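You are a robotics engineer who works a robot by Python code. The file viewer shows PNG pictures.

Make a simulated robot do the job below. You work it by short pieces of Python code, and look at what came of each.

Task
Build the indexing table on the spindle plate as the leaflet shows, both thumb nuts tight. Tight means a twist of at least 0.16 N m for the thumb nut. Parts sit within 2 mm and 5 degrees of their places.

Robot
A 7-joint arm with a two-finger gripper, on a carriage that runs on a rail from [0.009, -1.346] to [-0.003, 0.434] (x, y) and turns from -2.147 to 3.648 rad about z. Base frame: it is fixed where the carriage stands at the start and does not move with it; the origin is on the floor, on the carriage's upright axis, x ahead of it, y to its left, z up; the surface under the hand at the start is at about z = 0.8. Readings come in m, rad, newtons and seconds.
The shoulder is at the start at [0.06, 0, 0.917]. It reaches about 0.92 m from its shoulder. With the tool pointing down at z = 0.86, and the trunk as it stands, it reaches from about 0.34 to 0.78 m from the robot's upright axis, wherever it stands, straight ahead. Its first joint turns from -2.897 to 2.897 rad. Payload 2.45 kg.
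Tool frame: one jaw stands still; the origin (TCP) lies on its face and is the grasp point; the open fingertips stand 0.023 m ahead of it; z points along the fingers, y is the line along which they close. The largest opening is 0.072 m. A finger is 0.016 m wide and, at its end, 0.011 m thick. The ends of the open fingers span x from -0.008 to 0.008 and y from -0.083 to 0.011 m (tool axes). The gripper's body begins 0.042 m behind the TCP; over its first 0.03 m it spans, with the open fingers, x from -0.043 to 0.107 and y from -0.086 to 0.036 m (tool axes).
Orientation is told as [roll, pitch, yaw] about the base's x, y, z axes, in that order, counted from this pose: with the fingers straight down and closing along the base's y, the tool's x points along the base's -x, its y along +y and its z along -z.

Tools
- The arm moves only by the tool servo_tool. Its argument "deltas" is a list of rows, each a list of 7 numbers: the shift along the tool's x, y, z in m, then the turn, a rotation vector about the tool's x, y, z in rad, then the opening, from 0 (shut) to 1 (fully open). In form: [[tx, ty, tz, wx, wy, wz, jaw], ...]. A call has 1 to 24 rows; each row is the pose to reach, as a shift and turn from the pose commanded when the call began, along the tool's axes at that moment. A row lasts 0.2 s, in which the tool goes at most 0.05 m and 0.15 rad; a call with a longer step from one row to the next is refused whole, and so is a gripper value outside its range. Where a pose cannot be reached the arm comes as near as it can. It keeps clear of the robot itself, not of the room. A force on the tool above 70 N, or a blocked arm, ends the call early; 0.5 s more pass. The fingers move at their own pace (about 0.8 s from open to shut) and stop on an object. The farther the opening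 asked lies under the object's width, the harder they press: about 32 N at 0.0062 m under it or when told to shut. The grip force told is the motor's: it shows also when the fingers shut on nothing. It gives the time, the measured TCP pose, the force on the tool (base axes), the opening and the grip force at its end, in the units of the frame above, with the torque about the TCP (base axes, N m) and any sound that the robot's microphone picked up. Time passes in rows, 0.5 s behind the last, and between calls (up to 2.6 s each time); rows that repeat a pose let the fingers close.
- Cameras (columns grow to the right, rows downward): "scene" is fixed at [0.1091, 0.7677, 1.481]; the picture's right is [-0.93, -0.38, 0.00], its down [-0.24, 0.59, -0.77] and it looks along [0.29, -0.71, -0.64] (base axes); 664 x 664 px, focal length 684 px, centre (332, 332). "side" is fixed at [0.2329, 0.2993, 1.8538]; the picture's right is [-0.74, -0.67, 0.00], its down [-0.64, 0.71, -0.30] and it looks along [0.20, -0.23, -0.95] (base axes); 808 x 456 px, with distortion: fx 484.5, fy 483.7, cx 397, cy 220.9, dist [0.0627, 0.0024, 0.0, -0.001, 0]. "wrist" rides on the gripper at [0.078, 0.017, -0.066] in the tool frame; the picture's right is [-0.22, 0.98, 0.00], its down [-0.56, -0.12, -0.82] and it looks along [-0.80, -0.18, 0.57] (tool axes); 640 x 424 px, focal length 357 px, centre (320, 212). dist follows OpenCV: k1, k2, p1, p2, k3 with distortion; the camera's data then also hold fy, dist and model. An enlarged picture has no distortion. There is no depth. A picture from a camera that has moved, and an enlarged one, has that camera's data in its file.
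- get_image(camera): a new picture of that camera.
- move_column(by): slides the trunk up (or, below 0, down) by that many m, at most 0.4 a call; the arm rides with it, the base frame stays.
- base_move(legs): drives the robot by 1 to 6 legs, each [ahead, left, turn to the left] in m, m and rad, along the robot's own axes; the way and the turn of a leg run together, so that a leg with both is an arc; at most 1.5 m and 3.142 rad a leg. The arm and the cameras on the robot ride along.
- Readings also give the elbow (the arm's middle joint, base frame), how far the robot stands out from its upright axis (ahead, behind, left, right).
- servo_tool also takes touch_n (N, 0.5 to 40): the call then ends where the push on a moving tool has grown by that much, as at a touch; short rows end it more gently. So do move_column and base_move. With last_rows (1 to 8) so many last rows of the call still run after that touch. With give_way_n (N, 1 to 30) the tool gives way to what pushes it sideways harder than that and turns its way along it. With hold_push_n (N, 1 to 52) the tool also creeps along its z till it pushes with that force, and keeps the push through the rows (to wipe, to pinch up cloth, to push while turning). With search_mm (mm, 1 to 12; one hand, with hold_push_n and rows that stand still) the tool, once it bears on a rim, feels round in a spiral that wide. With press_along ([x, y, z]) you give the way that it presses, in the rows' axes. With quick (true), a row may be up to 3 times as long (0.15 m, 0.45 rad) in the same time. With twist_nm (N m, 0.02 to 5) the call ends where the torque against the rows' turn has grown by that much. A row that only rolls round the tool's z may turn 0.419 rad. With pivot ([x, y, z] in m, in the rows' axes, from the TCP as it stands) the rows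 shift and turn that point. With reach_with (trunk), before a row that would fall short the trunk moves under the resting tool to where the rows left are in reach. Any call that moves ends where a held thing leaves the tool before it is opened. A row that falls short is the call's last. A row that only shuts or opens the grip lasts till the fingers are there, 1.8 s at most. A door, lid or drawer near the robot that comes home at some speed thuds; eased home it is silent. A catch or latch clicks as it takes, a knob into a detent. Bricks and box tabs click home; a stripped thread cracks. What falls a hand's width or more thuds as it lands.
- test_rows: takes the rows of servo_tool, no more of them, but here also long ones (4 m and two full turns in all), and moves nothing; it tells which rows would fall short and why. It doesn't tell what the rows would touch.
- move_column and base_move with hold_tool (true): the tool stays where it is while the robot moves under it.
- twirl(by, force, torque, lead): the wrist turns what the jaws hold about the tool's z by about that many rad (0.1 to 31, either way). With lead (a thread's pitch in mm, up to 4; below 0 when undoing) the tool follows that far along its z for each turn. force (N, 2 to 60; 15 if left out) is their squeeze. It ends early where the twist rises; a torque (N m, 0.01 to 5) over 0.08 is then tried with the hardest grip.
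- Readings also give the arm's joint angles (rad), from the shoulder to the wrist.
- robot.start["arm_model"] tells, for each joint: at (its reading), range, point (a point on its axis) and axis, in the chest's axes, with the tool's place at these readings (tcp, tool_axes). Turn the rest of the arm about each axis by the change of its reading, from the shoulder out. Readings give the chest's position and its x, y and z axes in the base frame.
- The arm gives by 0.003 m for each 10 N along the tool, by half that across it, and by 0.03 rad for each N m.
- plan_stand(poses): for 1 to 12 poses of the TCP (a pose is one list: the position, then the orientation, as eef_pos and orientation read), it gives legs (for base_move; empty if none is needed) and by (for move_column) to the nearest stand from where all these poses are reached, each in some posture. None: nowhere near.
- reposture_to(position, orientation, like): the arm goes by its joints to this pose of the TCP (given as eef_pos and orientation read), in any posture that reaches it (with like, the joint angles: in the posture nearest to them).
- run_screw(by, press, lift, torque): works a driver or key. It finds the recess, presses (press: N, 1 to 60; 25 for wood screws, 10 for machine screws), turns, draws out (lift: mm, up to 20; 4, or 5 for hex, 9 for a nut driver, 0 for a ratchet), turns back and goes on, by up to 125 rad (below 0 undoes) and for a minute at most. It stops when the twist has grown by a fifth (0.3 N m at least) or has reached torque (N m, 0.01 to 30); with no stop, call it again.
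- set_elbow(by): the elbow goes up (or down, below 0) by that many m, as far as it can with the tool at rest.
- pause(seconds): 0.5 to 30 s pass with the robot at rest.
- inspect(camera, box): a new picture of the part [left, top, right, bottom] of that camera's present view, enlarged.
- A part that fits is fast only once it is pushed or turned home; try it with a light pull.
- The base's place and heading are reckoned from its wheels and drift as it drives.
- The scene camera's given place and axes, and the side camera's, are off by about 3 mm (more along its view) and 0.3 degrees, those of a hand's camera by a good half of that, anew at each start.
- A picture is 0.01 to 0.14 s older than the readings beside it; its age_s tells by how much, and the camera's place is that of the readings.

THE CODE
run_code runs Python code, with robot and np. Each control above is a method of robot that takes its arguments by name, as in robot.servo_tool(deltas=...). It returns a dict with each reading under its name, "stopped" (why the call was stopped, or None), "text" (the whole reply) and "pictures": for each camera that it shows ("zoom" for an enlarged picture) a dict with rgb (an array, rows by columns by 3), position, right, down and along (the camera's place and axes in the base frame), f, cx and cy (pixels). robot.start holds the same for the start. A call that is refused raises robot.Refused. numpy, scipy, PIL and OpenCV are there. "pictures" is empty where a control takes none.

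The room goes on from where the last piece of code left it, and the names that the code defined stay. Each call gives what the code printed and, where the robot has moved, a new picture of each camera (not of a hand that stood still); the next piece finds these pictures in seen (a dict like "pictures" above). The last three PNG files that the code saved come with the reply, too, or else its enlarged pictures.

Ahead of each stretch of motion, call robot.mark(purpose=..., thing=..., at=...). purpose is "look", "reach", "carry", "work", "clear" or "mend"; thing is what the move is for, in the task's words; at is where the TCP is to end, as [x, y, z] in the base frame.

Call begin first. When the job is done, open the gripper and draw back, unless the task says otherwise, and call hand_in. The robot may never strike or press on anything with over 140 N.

Request:
begin()

```text
The code runs in /workdir/runs/start0.
time: 0.0
eef_pos: [0.4292, -0.0607, 1.1776]
orientation: [-0.001, 0.0, -0.002]
contact_force: [0.7, 0.1, -0.5]
moment: [0.01, 0.04, -0.02]
gripper_width: 0.0718
grip_force: 0.1
joint angles: [0.124, 0.028, -0.038, 1.543, -0.614, 1.911, -0.778]
elbow: [0.111, -0.0077, 1.3249]
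trunk travel left (down, up): [-0.4, 0.19]
robot x, y, heading: [0.0025, -0.002, 0.005]
stands out: [0.494, 0.228, 0.645, 1.557]
chest position: [0.0001, 0.0011, 0.916]
chest axes: [[1.0, 0.0, 0.0], [0.0, 1.0, 0.0], [0.0, 0.0, 1.0]]
at 0 s; pictures: scene, wrist, side
```

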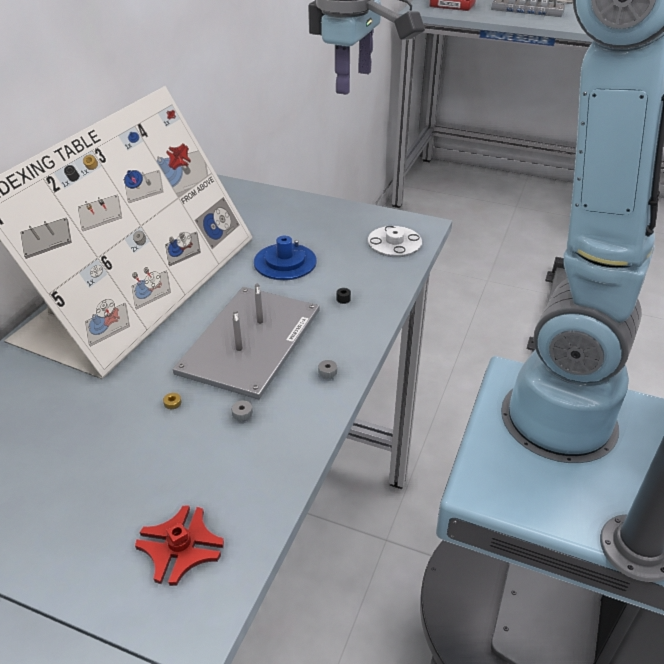

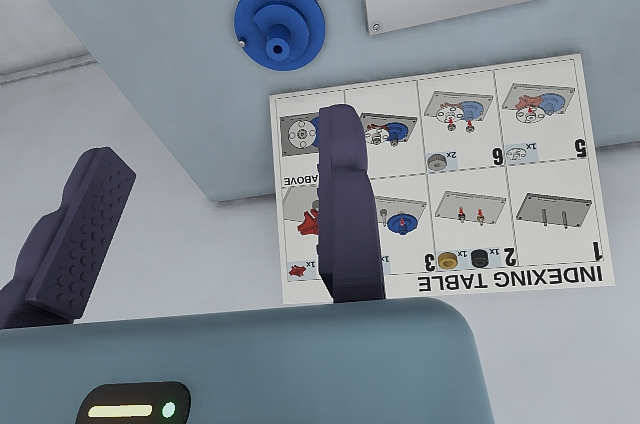

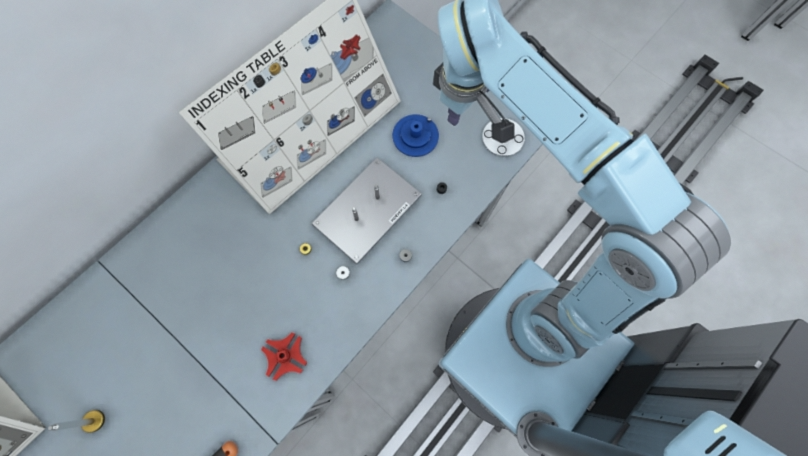

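```python
import numpy as np
from PIL import Image
print(robot.start.keys())
for k,v in robot.start.items():
    if k not in('pictures',): print(k, v)
for c,p in robot.start['pictures'].items():
    print(c,{k:v for k,v in p.items() if k!='rgb'}, p['rgb'].shape)
r=robot.inspect(camera='side',box=[175,0,410,220])
print(r['text']); print({k:v for k,v in r['pictures']['zoom'].items() if k!='rgb'}, r['pictures']['zoom']['rgb'].shape)
r=robot.inspect(camera='scene',box=[0,80,260,380])
r=robot.inspect(camera='wrist',box=[265,45,620,310])
```

```text
dict_keys(['stopped', 'text', 'time', 'eef_pos', 'orientation', 'contact_force', 'moment', 'gripper_width', 'grip_force', 'joint angles', 'elbow', 'trunk travel left (down, up)', 'robot x, y, heading', 'stands out', 'chest position', 'chest axes', 'pictures', 'arm_model'])
stopped None
text time: 0.0
eef_pos: [0.4292, -0.0607, 1.1776]
orientation: [-0.001, 0.0, -0.002]
contact_force: [0.7, 0.1, -0.5]
moment: [0.01, 0.04, -0.02]
gripper_width: 0.0718
grip_force: 0.1
joint angles: [0.124, 0.028, -0.038, 1.543, -0.614, 1.911, -0.778]
elbow: [0.111, -0.0077, 1.3249]
trunk travel left (down, up): [-0.4, 0.19]
robot x, y, heading: [0.0025, -0.002, 0.005]
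stands out: [0.494, 0.228, 0.645, 1.557]
chest position: [0.0001, 0.0011, 0.916]
chest axes: [[1.0, 0.0, 0.0], [0.0, 1.0, 0.0], [0.0, 0.0, 1.0]]
time 0.0
eef_pos [0.4292, -0.0607, 1.1776]
orientation [-0.001, 0.0, -0.002]
contact_force [0.7, 0.1, -0.5]
moment [0.01, 0.04, -0.02]
gripper_width 0.0718
grip_force 0.1
joint angles [0.124, 0.028, -0.038, 1.543, -0.614, 1.911, -0.778]
elbow [0.111, -0.0077, 1.3249]
trunk travel left (down, up) [-0.4, 0.19]
robot x, y, heading [0.0025, -0.002, 0.005]
stands out [0.494, 0.228, 0.645, 1.557]
chest position [0.0001, 0.0011, 0.916]
chest axes [[1.0, 0.0, 0.0], [0.0, 1.0, 0.0], [0.0, 0.0, 1.0]]
arm_model {'at': [0.12427, 0.02827, -0.03875, 1.54252, -0.61453, 1.91079, -0.77842], 'range': [[-2.86234, 2.86234], [-1.46608, 2.05949], [-2.56563, 2.56563], [0.03491, 2.56563], [-2.86234, 2.86234], [-2.86234, 2.86234], [-3.00197, 3.00197]], 'point': [[0.06, 0.0, -0.1684], [0.06, 0.0, 0.0], [0.0634, -0.0004, 0.1217], [0.1091, -0.0076, 0.4046], [0.2115, -0.0244, 0.4429], [0.429, -0.0602, 0.4429], [0.429, -0.0601, 0.3729]], 'axis': [[0.0, 0.0, -1.0], [0.1239, 0.9923, 0.0], [0.028, -0.0035, 0.9996], [0.1622, 0.9868, -0.0011], [0.9868, -0.1622, 0.0001], [0.6083, 0.6164, -0.5001], [0.0002, 0.0, -1.0]], 'slides': [False, False, False, False, False, False, False], 'tcp': [0.429, -0.0601, 0.2613], 'tool_axes': [[-1.0, 0.0002, -0.0002], [0.0002, 1.0, 0.0], [0.0002, 0.0, -1.0]]}
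scene {'position': array([0.1091, 0.7677, 1.481 ]), 'right': array([-0.9258, -0.3779,  0.    ]), 'down': array([-0.2407,  0.5898, -0.7709]), 'along': array([ 0.2913, -0.7137, -0.637 ]), 'f': 683.5, 'cx': 332.0, 'cy': 332.0, 'age_s': 0.04} (664, 664, 3)
wrist {'position': array([ 0.3531, -0.0418,  1.2424]), 'right': array([0.2166, 0.9763, 0.0012]), 'down': array([ 0.5614, -0.1257,  0.818 ]), 'along': array([ 0.7986, -0.1765, -0.5753]), 'f': 357.0, 'cx': 320.0, 'cy': 212.0, 'age_s': 0.021} (424, 640, 3)
side {'position': array([0.2329, 0.2993, 1.8538]), 'right': array([-0.7433, -0.6689,  0.    ]), 'down': array([-0.6372,  0.7081, -0.3043]), 'along': array([ 0.2036, -0.2262, -0.9526]), 'f': 484.5, 'cx': 397.0, 'cy': 220.9, 'fy': 483.7, 'dist': array([ 0.0627,  0.0024,  0.    , -0.001 ,  0.    ]), 'model': 'radial', 'age_s': 0.042} (456, 808, 3)
2.09 times; it has an f, cx and cy of its own
{'position': array([0.2329, 0.2993, 1.8538]), 'right': array([-0.7433, -0.6689,  0.    ]), 'down': array([-0.6372,  0.7081, -0.3043]), 'along': array([ 0.2036, -0.2262, -0.9526]), 'f': 1013.8, 'cx': 619.3, 'cy': 457.1, 'age_s': 0.042} (455, 808, 3)
at 0 s; pictures: 002_zoom.png, 003_zoom.png, 004_zoom.png
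```

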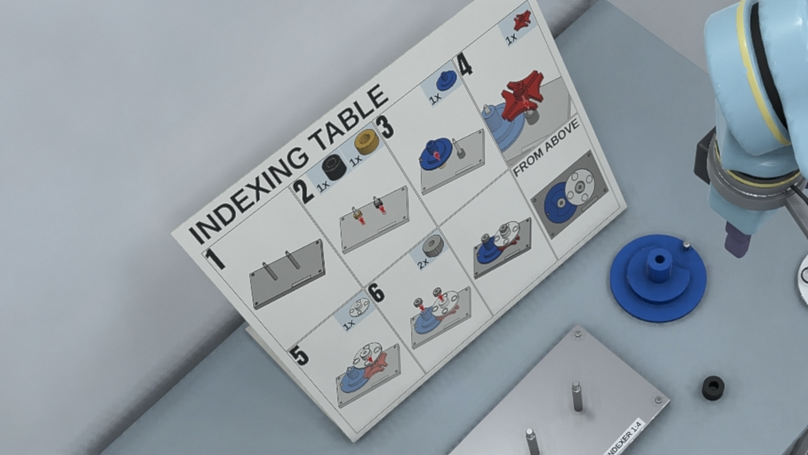

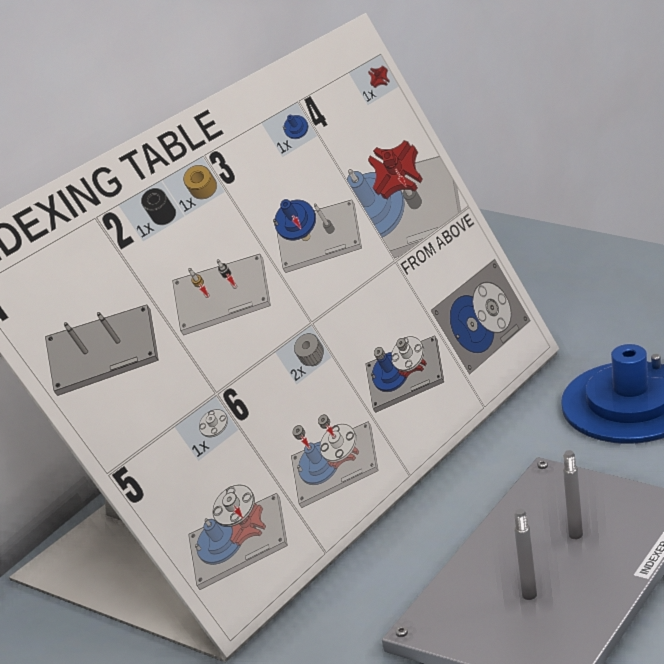

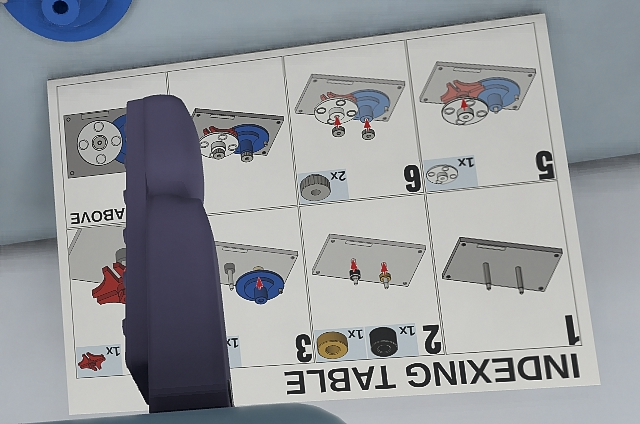

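```python
def zoom(cam,box,name=None,rot=0,scale=1):
    r=robot.inspect(camera=cam,box=[int(b) for b in box]); p=r['pictures']['zoom']
    if name:
        im=Image.fromarray(p['rgb'])
        if rot: im=im.rotate(rot,expand=True,resample=Image.BICUBIC)
        if scale!=1: im=im.resize((int(im.width*scale),int(im.height*scale)),Image.LANCZOS)
        im.save(name)
    return p
zoom('wrist',[425,170,600,280],'a.png',180,1.6)
zoom('wrist',[425,65,595,175],'b.png',180,1.6)
zoom('wrist',[275,95,425,195],'c.png',180,1.6)
```

```text
at 0 s; pictures: a.png, b.png, c.png
```

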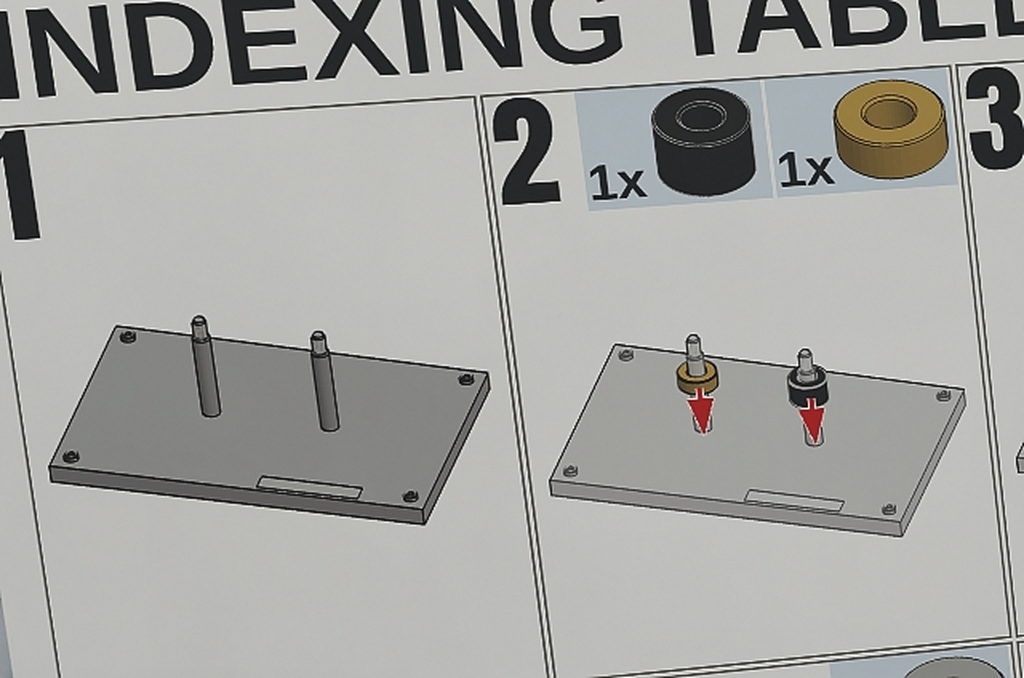

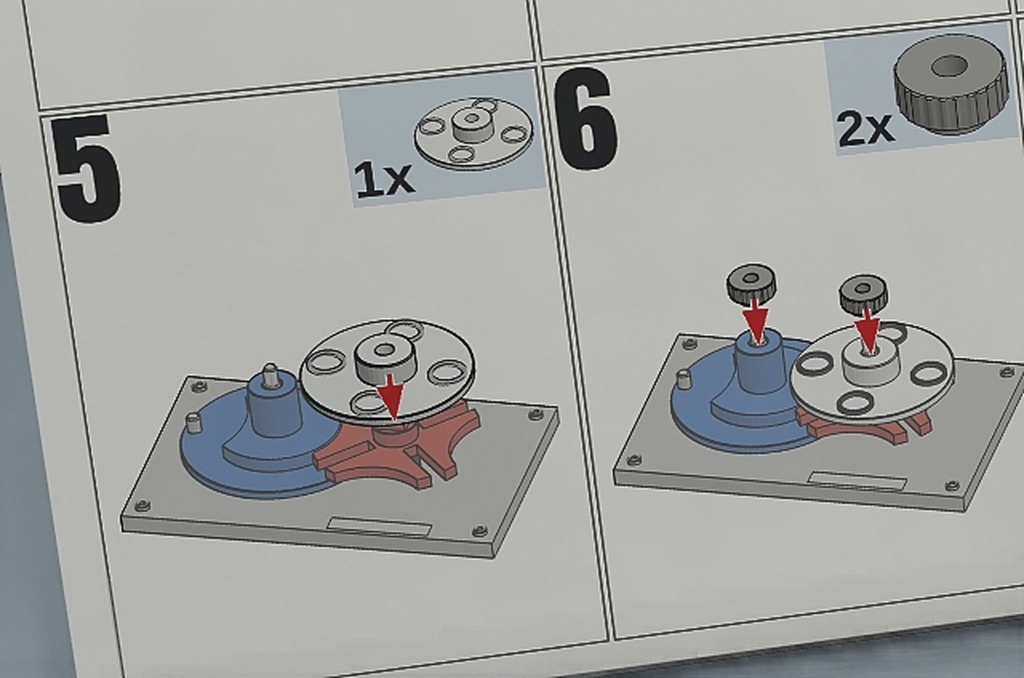

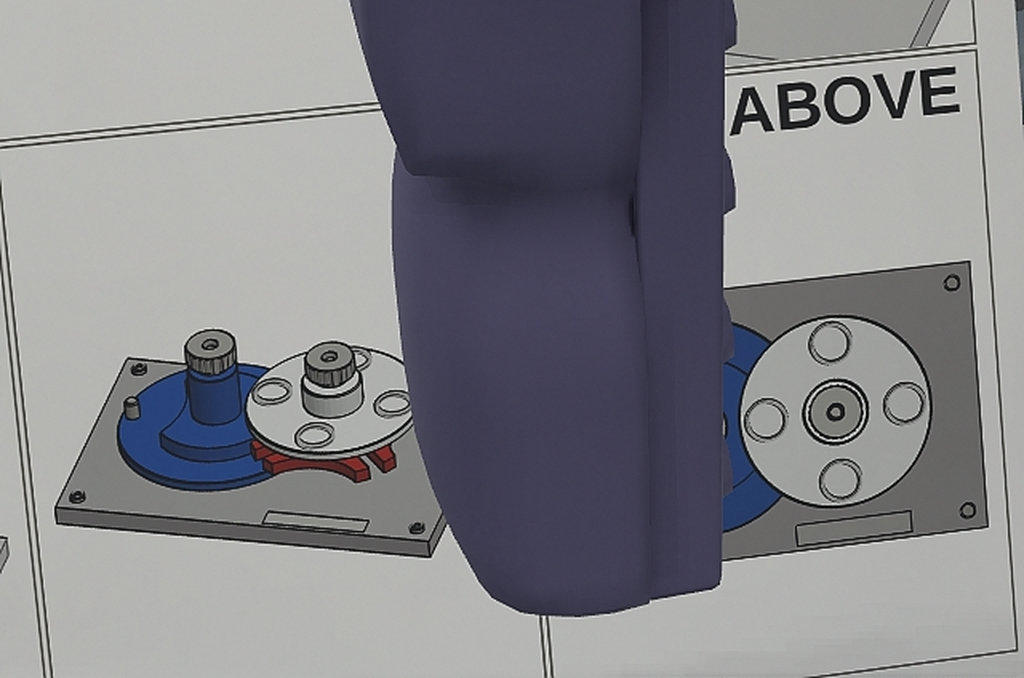

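```python
zoom('scene',[100,105,210,215],'a.png',0,1.5)
zoom('scene',[150,180,260,290],'b.png',0,1.5)
zoom('scene',[15,155,125,265],'c.png',0,1.5)
```

```text
at 0 s; pictures: a.png, b.png, c.png
```

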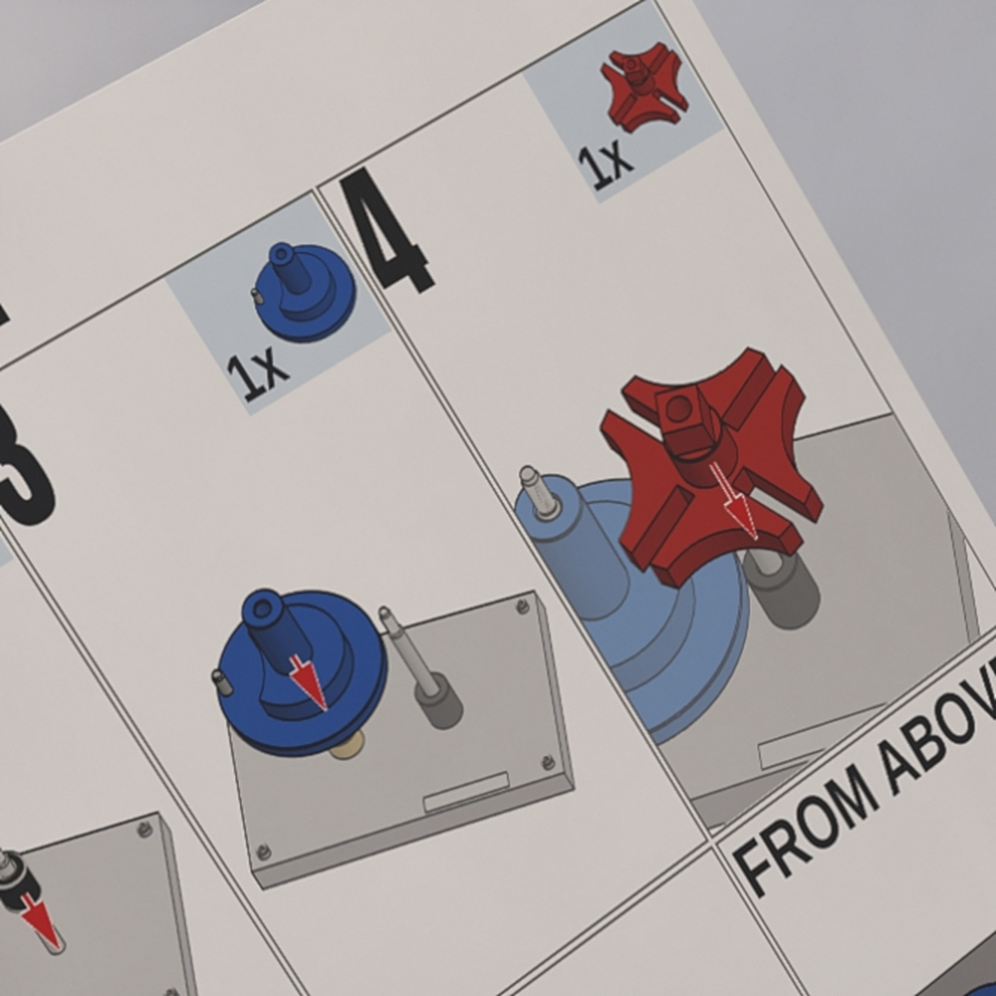

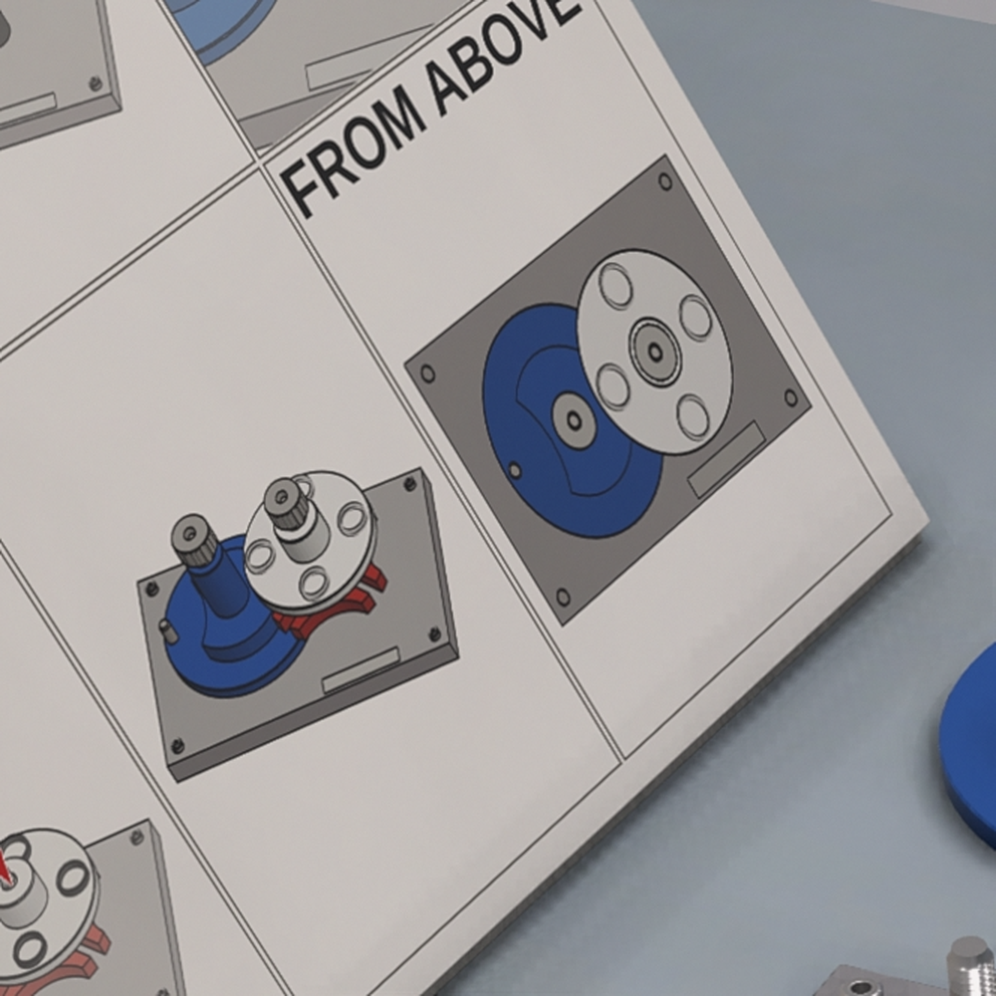

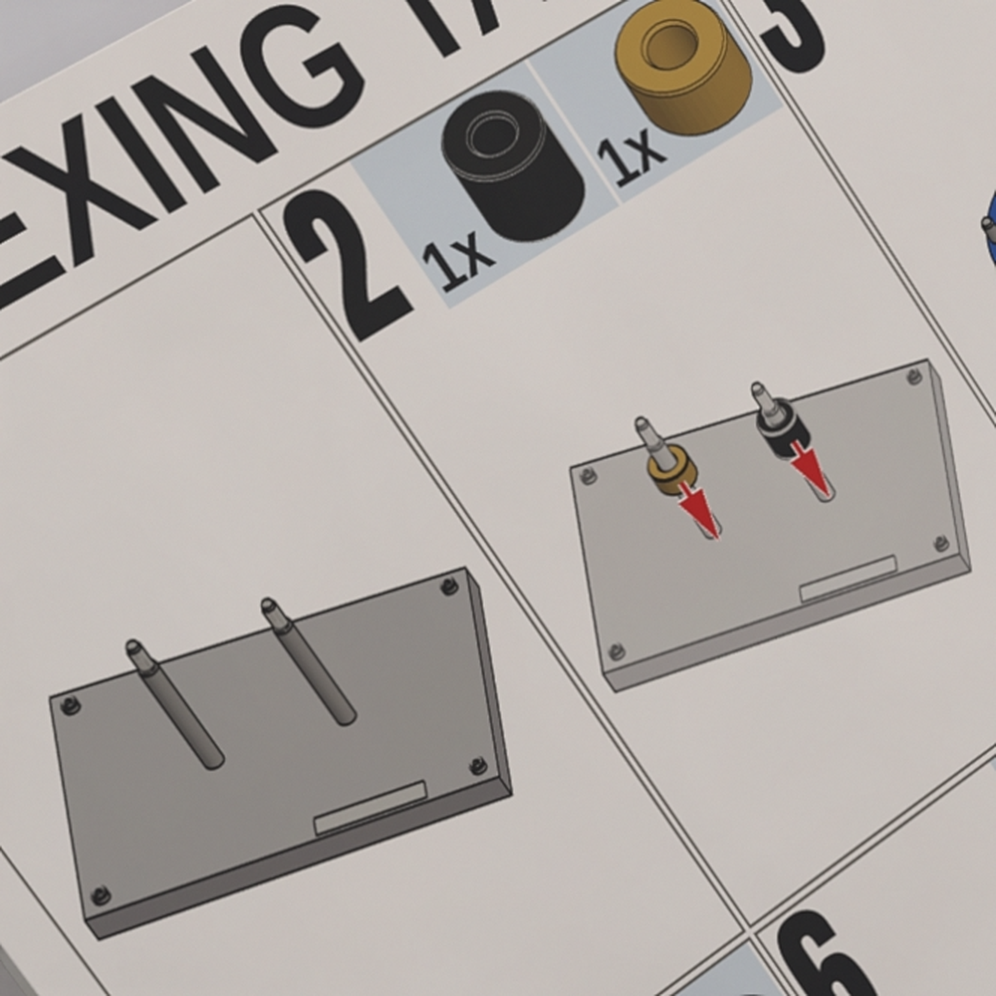

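```python
Z={}
Z['sc_plate']=zoom('scene',[165,260,335,430],'a.png',0,1.5)
Z['sc_red']=zoom('scene',[125,490,235,600],'b.png',0,1.5)
Z['sc_blue']=zoom('scene',[245,210,355,320],'c.png',0,1.5)
```

```text
at 0 s; pictures: a.png, b.png, c.png
```

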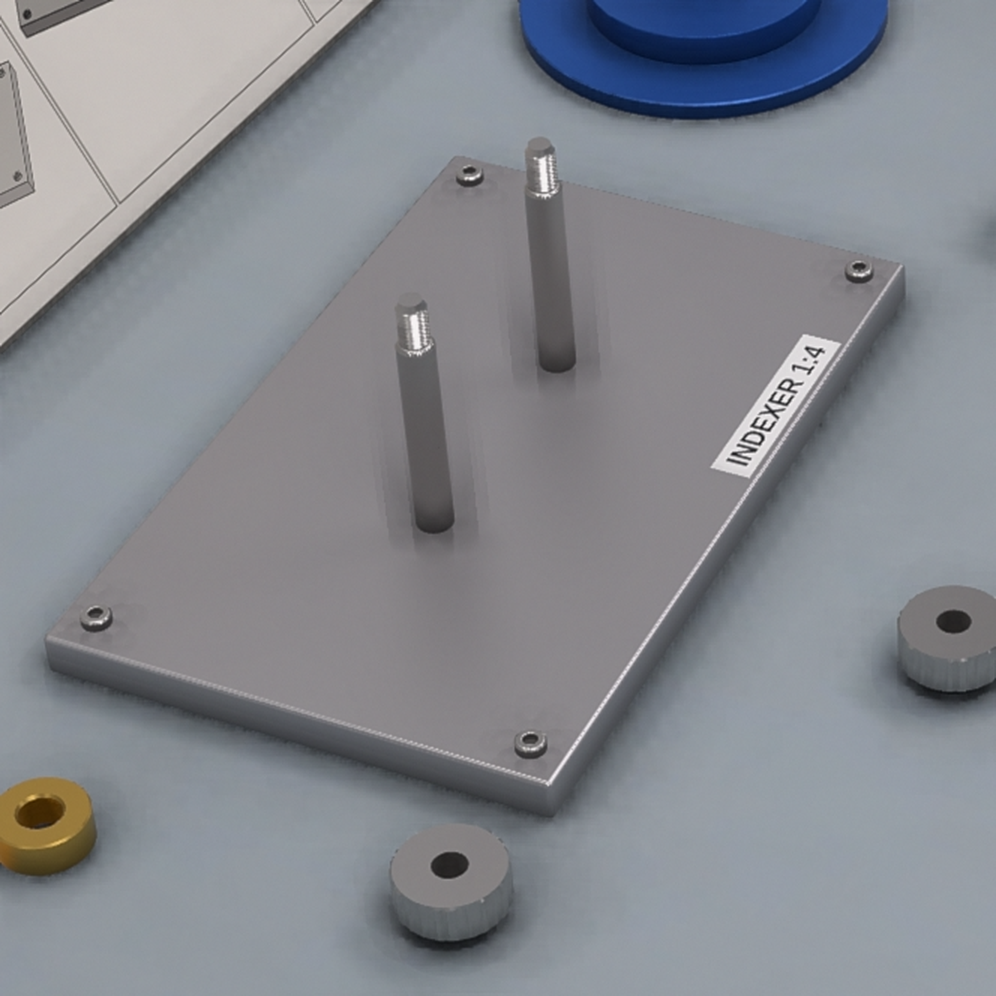

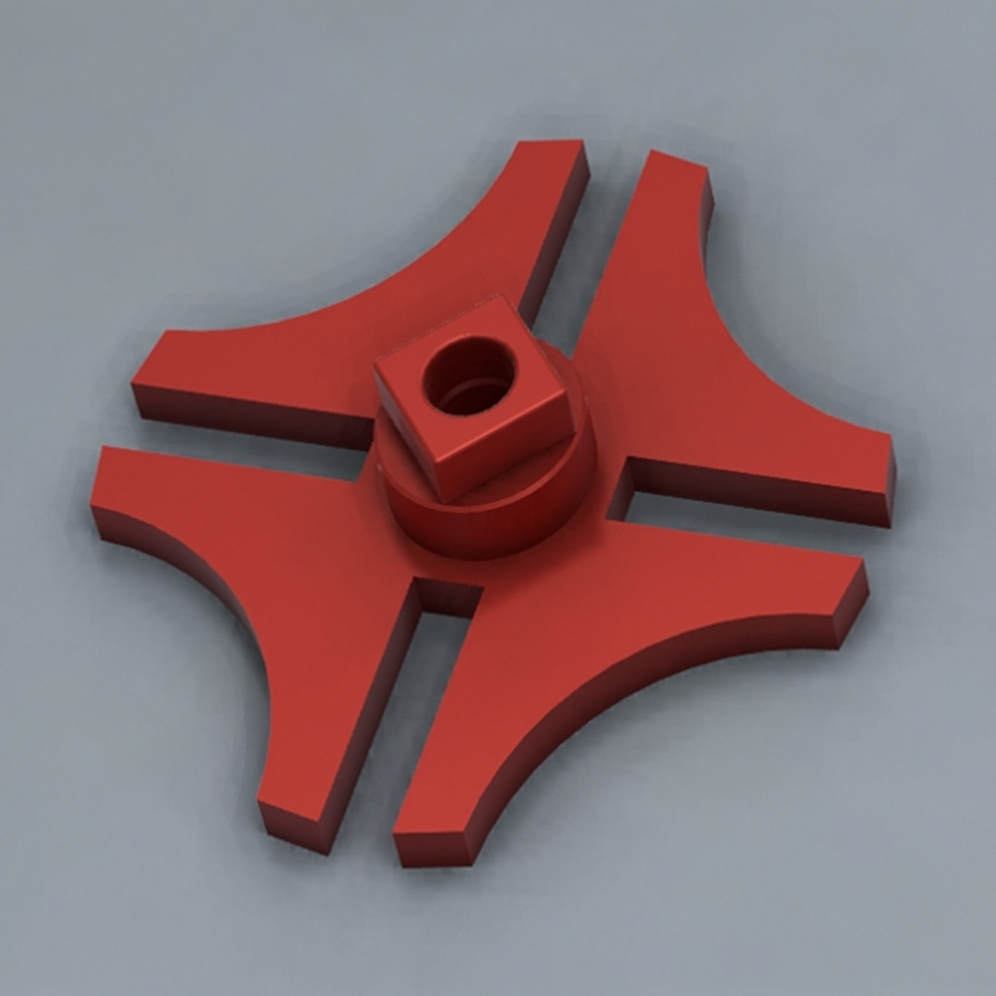

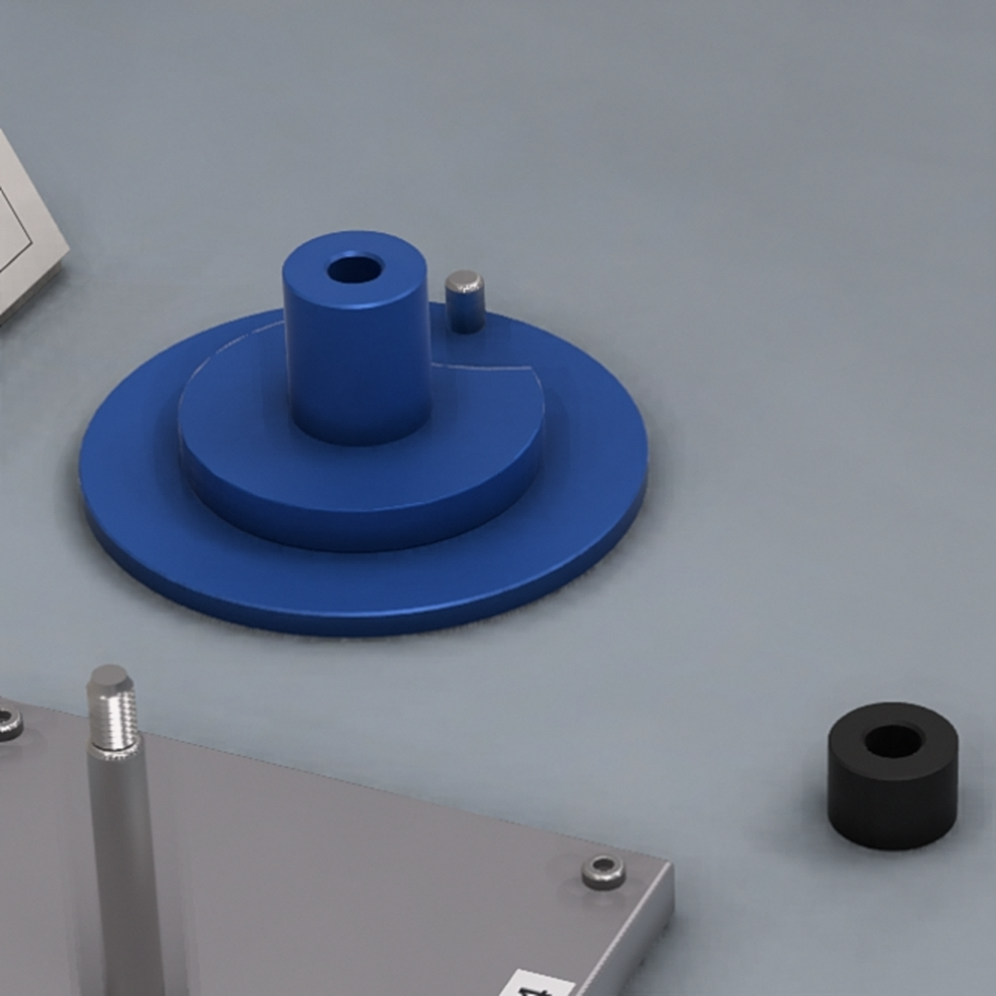

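```python
Z['sc_white']=zoom('scene',[340,190,450,300],'a.png',0,1.5)
Z['sc_nuts']=zoom('scene',[150,330,260,440],'b.png',0,1.5)
Z['sd_plate']=zoom('side',[290,150,460,290],'c.png',0,1.5)
```

```text
at 0 s; pictures: a.png, b.png, c.png
```

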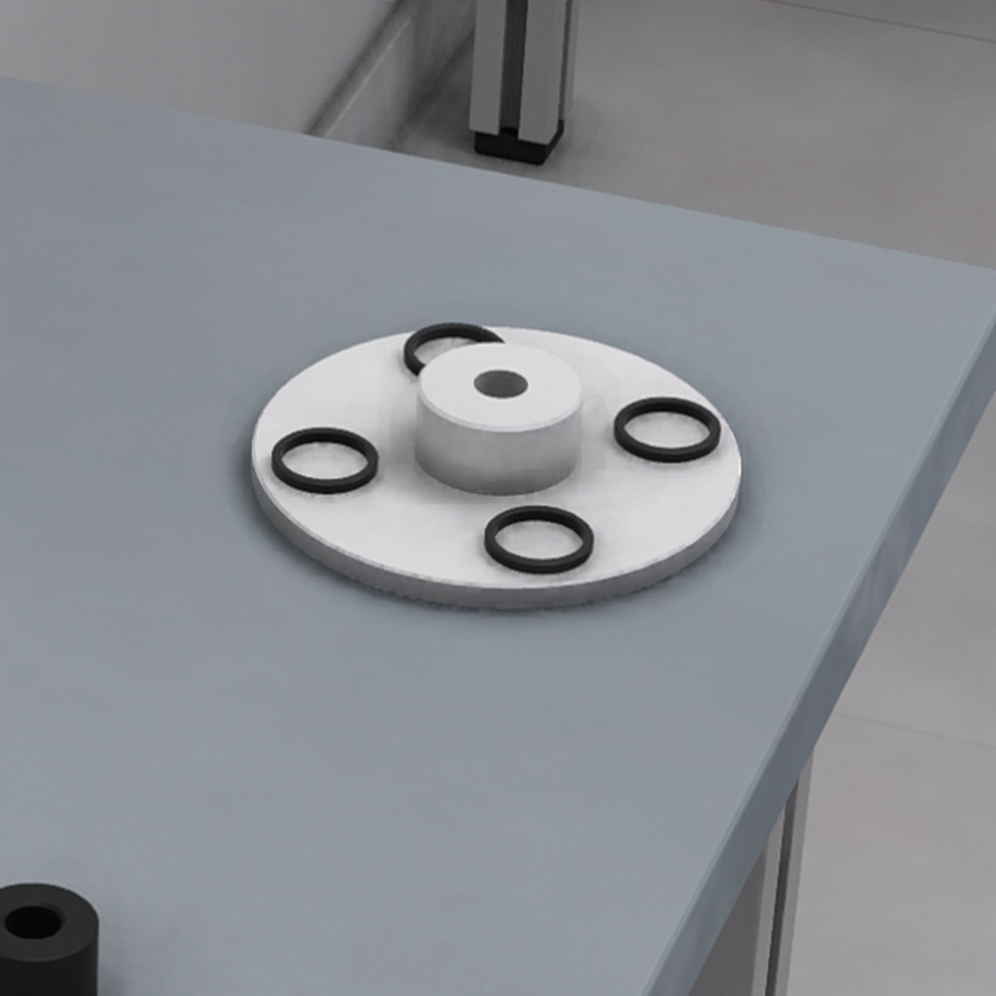

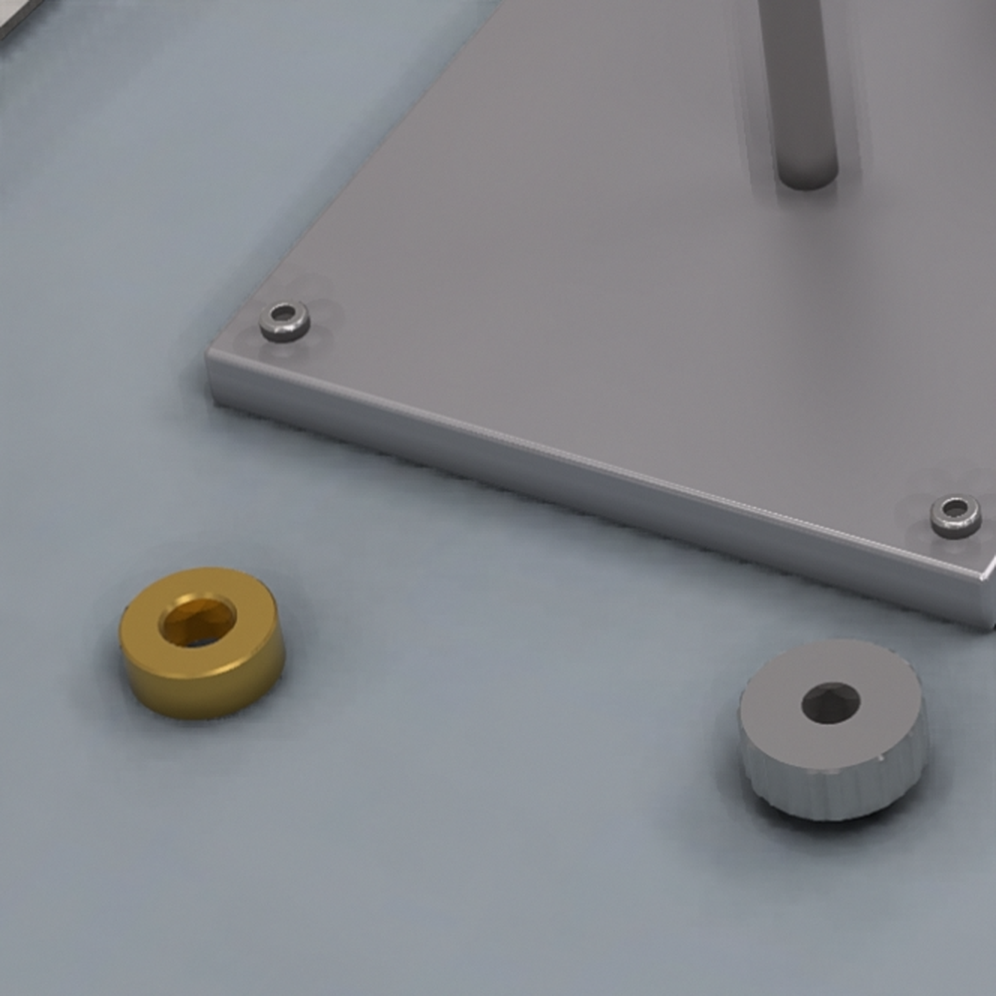

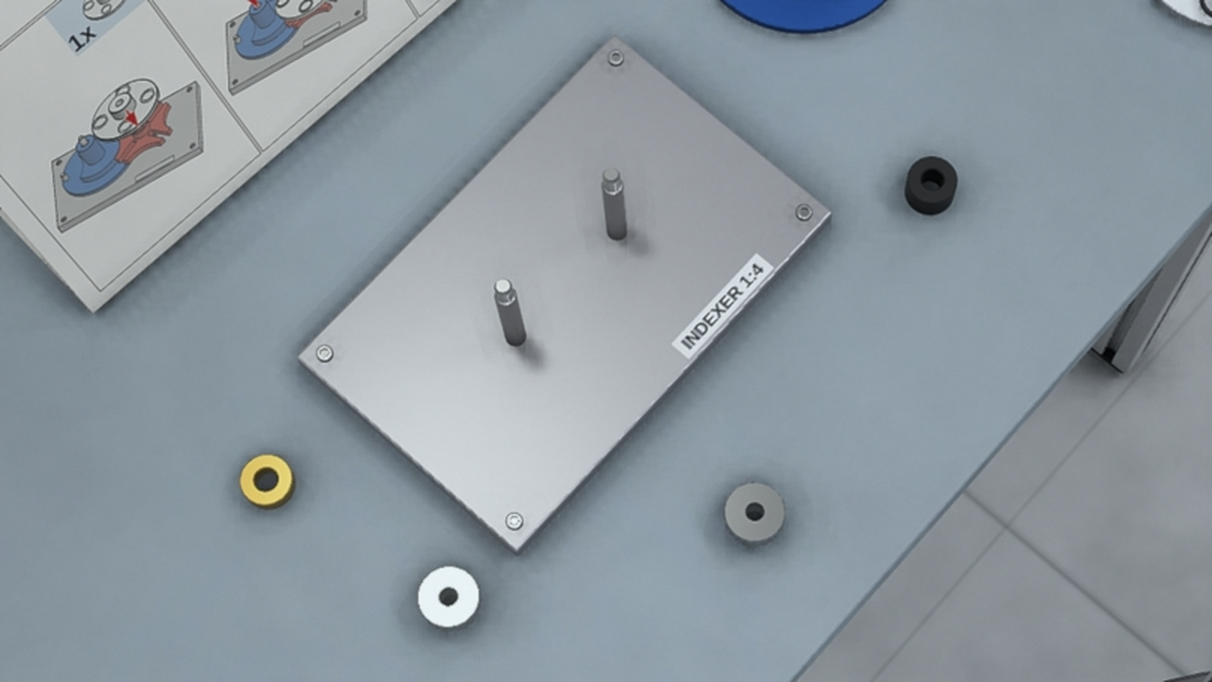

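```python
Z['sd_blue']=zoom('side',[385,95,535,180],'a.png',0,1.5)
Z['sd_red']=zoom('side',[217,318,352,394],'b.png',0,1.5)
Z['wr_blue']=zoom('wrist',[220,0,400,110],'c.png',0,1.5)
for k,p in Z.items(): print(k,p['f'],p['cx'],p['cy'],p['rgb'].shape)
```

```text
sc_plate 2669.5 652.3 281.2 (664, 664, 3)
sc_red 4125.6 1249.5 -953.7 (664, 664, 3)
sc_blue 4125.6 525.2 736.4 (664, 664, 3)
sc_white 4125.6 -48.3 857.2 (664, 664, 3)
sc_nuts 4125.6 1098.6 12.1 (664, 664, 3)
sd_plate 1575.3 474.8 230.5 (455, 808, 3)
sd_blue 2602.7 67.2 674.3 (455, 808, 3)
sd_red 2912.2 1072.1 -578.0 (455, 808, 3)
wr_blue 1269.4 355.6 753.8 (424, 640, 3)
at 0 s; pictures: a.png, b.png, c.png
```

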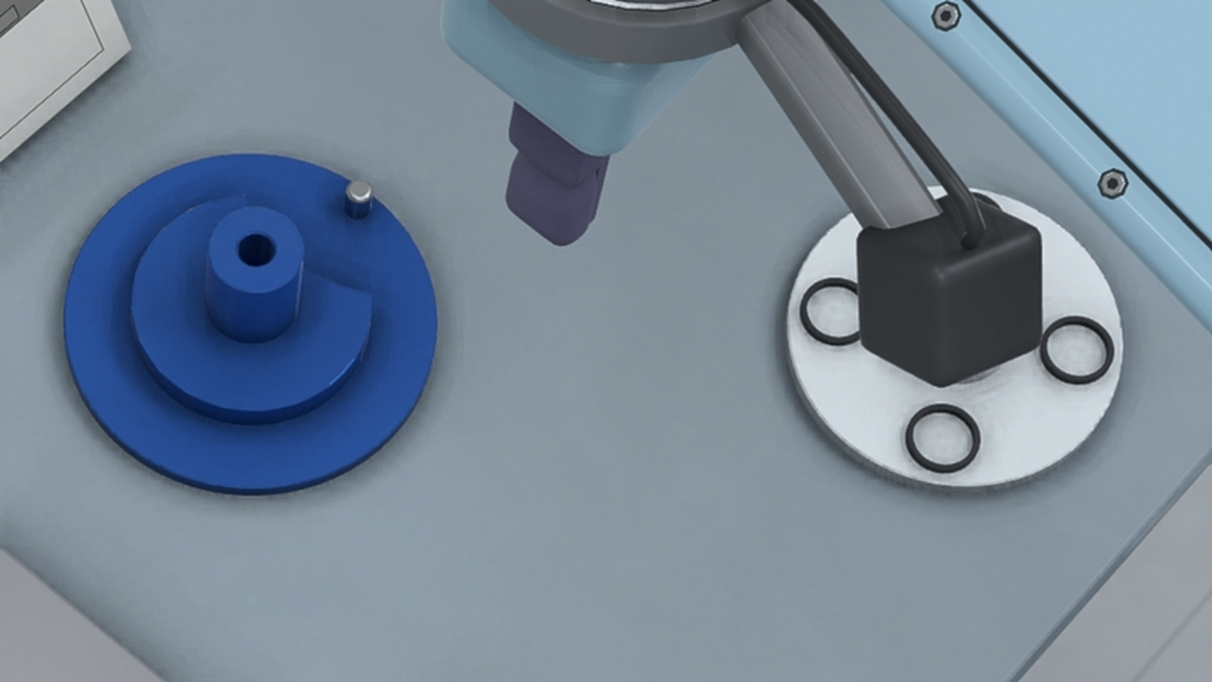

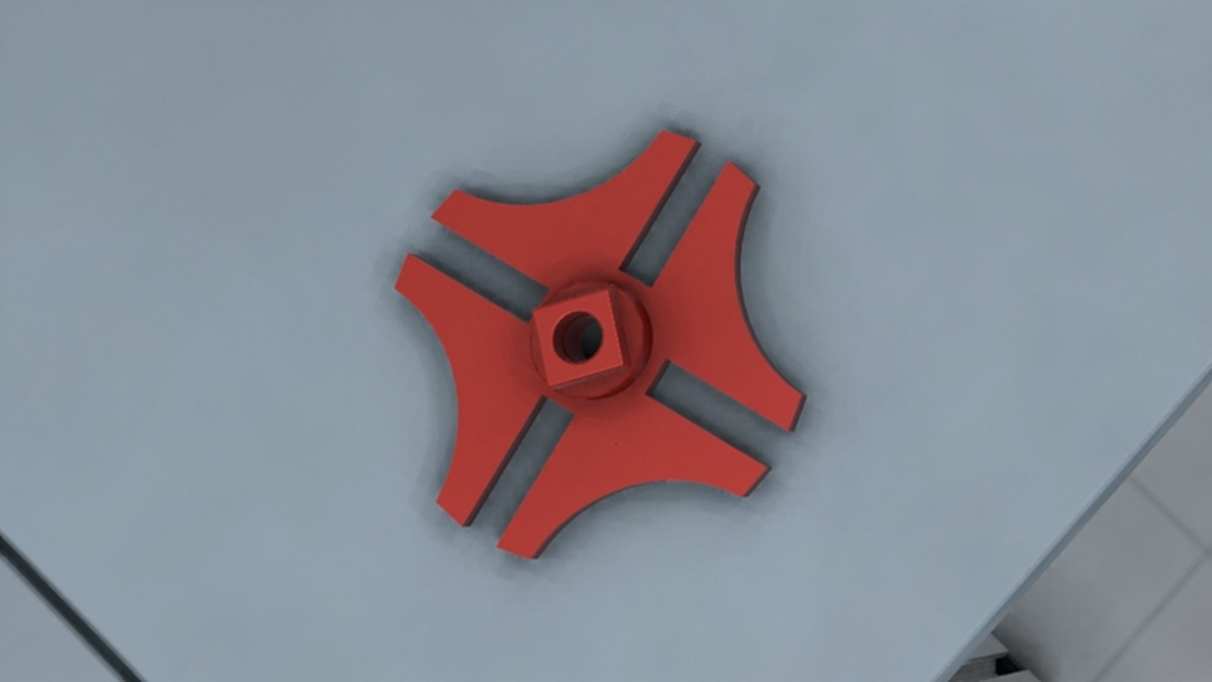

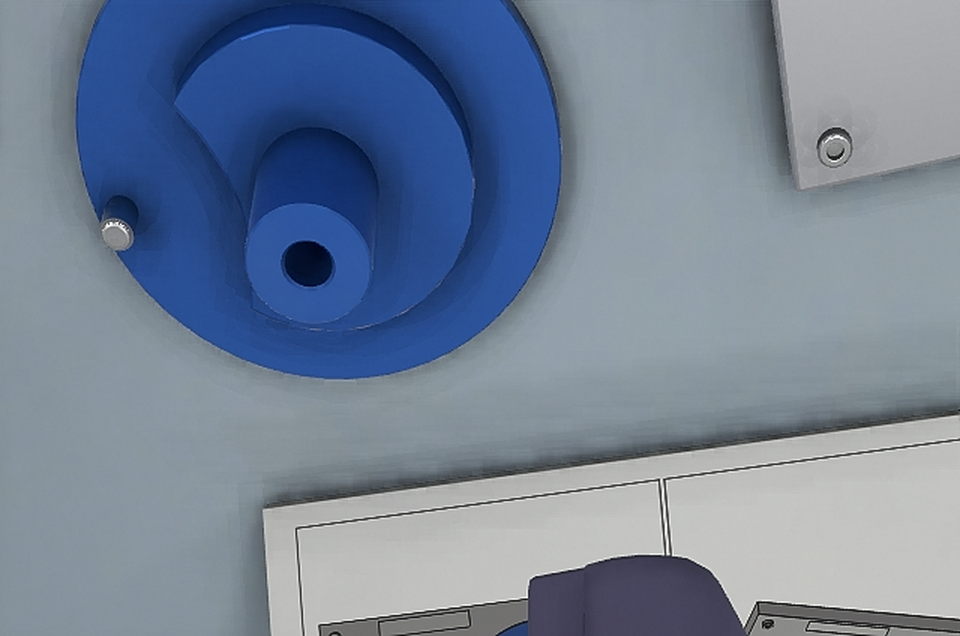

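```python
def ray(p,u,v,s=1.5):
    d=np.array(p['along'])+np.array(p['right'])*(u/s-p['cx'])/p['f']+np.array(p['down'])*(v/s-p['cy'])/p['f']
    return np.array(p['position'],float),d/np.linalg.norm(d)
def tri(*rays):
    A=np.zeros((3,3));b=np.zeros(3)
    for o,d in rays:
        M=np.eye(3)-np.outer(d,d);A+=M;b+=M@o
    x=np.linalg.solve(A,b)
    return x,[float(np.linalg.norm(np.cross(x-o,d))) for o,d in rays]
def onz(r,z):
    o,d=r; return o+d*(z-o[2])/d[2]
def proj(p,X,s=1.0):
    X=np.atleast_2d(X)-np.array(p['position']); w=X@np.array(p['along'])
    return np.stack([(X@np.array(p['right'])/w*p['f']+p['cx'])*s,(X@np.array(p['down'])/w*p['f']+p['cy'])*s],-1)
np.set_printoptions(precision=4,suppress=True,linewidth=150)
F={
'postL_top':[('sc_plate',411,300),('sd_plate',502.5,286)],
'postR_top':[('sc_plate',539,144),('sd_plate',611,175.5)],
'postL_base':[('sc_plate',435,519),('sd_plate',515,336)],
'postR_base':[('sc_plate',558,360),('sd_plate',617,231)],
's_farL':[('sc_plate',95,612),('sd_plate',324,352.5)],
's_nearL':[('sc_plate',530,739),('sd_plate',514,520)],
's_nearR':[('sc_plate',859,267),('sd_plate',804,211.5)],
's_farR':[('sc_plate',469,171),('sd_plate',615.5,57),('wr_blue',835,150)],
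'brass':[('sc_nuts',198,619),('sd_plate',266,479)],
'nut1':[('sc_nuts',831,702),('sd_plate',448,596)],
'nut2':[('sc_plate',953.5,621),('sd_plate',754.5,511)],
'black':[('sc_blue',893,740),('sd_plate',932,179)],
'blue':[('sc_blue',355,267),('sd_blue',256.5,248.5),('wr_blue',308,263.5)],
'pin':[('sc_blue',464,279),('sd_blue',359,190),('wr_blue',117,236)],
'red':[('sc_red',469,375.5),('sd_red',577,336)],
'w_ring_a':[('sc_white',539,535),('sd_blue',943,437)],
'w_ring_b':[('sc_white',667,427),('sd_blue',1077,349)],
'red_c1':[('sc_red',583,140),('sd_red',697,142)],
'red_c2':[('sc_red',884,492),('sd_red',790,430)],
'red_c3':[('sc_red',320,822),('sd_red',464,526)],
'red_c4':[('sc_red',131,383),('sd_red',431,216)],
}
P={}
for k,v in F.items():
    x,e=tri(*[ray(Z[a],u,w) for a,u,w in v]);P[k]=x;print(k,x,np.round(e,4))
```

```text
postL_top [0.5257 0.1102 0.8861] [0.0002 0.0002]
postR_top [0.5258 0.0411 0.8866] [0.0005 0.0005]
postL_base [0.5258 0.1103 0.816 ] [0.0003 0.0003]
postR_base [0.526  0.0409 0.816 ] [0.0004 0.0004]
s_farL [0.5849 0.1753 0.8186] [0.0003 0.0003]
s_nearL [0.4659 0.1742 0.8178] [0.0004 0.0004]
s_nearR [ 0.467  -0.0244  0.8179] [0.0005 0.0005]
s_farR [ 0.5859 -0.0235  0.8178] [0.0009 0.0002 0.0009]
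brass [0.5636 0.2351 0.8134] [0.0002 0.0002]
nut1 [0.4634 0.2191 0.8192] [0.0002 0.0002]
nut2 [0.3882 0.099  0.8189] [0.0004 0.0004]
black [ 0.4326 -0.0764  0.8195] [0.0004 0.0004]
blue [ 0.5678 -0.1393  0.8511] [0.0008 0.0007 0.0011]
pin [ 0.5683 -0.1879  0.8203] [0.0006 0.0006 0.0009]
red [0.4338 0.4243 0.8317] [0.0002 0.0002]
w_ring_a [ 0.3907 -0.2455  0.8117] [0.0005 0.0005]
w_ring_b [ 0.3791 -0.2949  0.8112] [0.0006 0.0006]
red_c1 [0.4487 0.3778 0.8121] [0.0005 0.0005]
red_c2 [0.3869 0.4087 0.8119] [0.0006 0.0006]
red_c3 [0.4268 0.473  0.8119] [0.0003 0.0003]
red_c4 [0.4823 0.4308 0.8118] [0.0002 0.0002]
at 0 s; pictures: none, as the robot has not moved
```

```python
import cv2
p=zoom('scene',[150,180,260,290])
src=np.float32([[428,373],[665,181],[790.5,398],[563,597]])/1.5-0.5  # farL, farR, nearR, nearL
S=5
dst=np.float32([[20,20],[20+198.8,20],[20+198.8,20+119],[20,20+119]])*S
H=cv2.getPerspectiveTransform(src,dst)
im=cv2.warpPerspective(p['rgb'],H,(240*S,160*S),flags=cv2.INTER_CUBIC)
Image.fromarray(im).save('a.png')
p=zoom('side',[335,10,395,60],'b.png',0,1.5)
p=zoom('wrist',[275,180,430,290],'c.png',180,1.5)
```

```text
at 0 s; pictures: a.png, b.png, c.png
```

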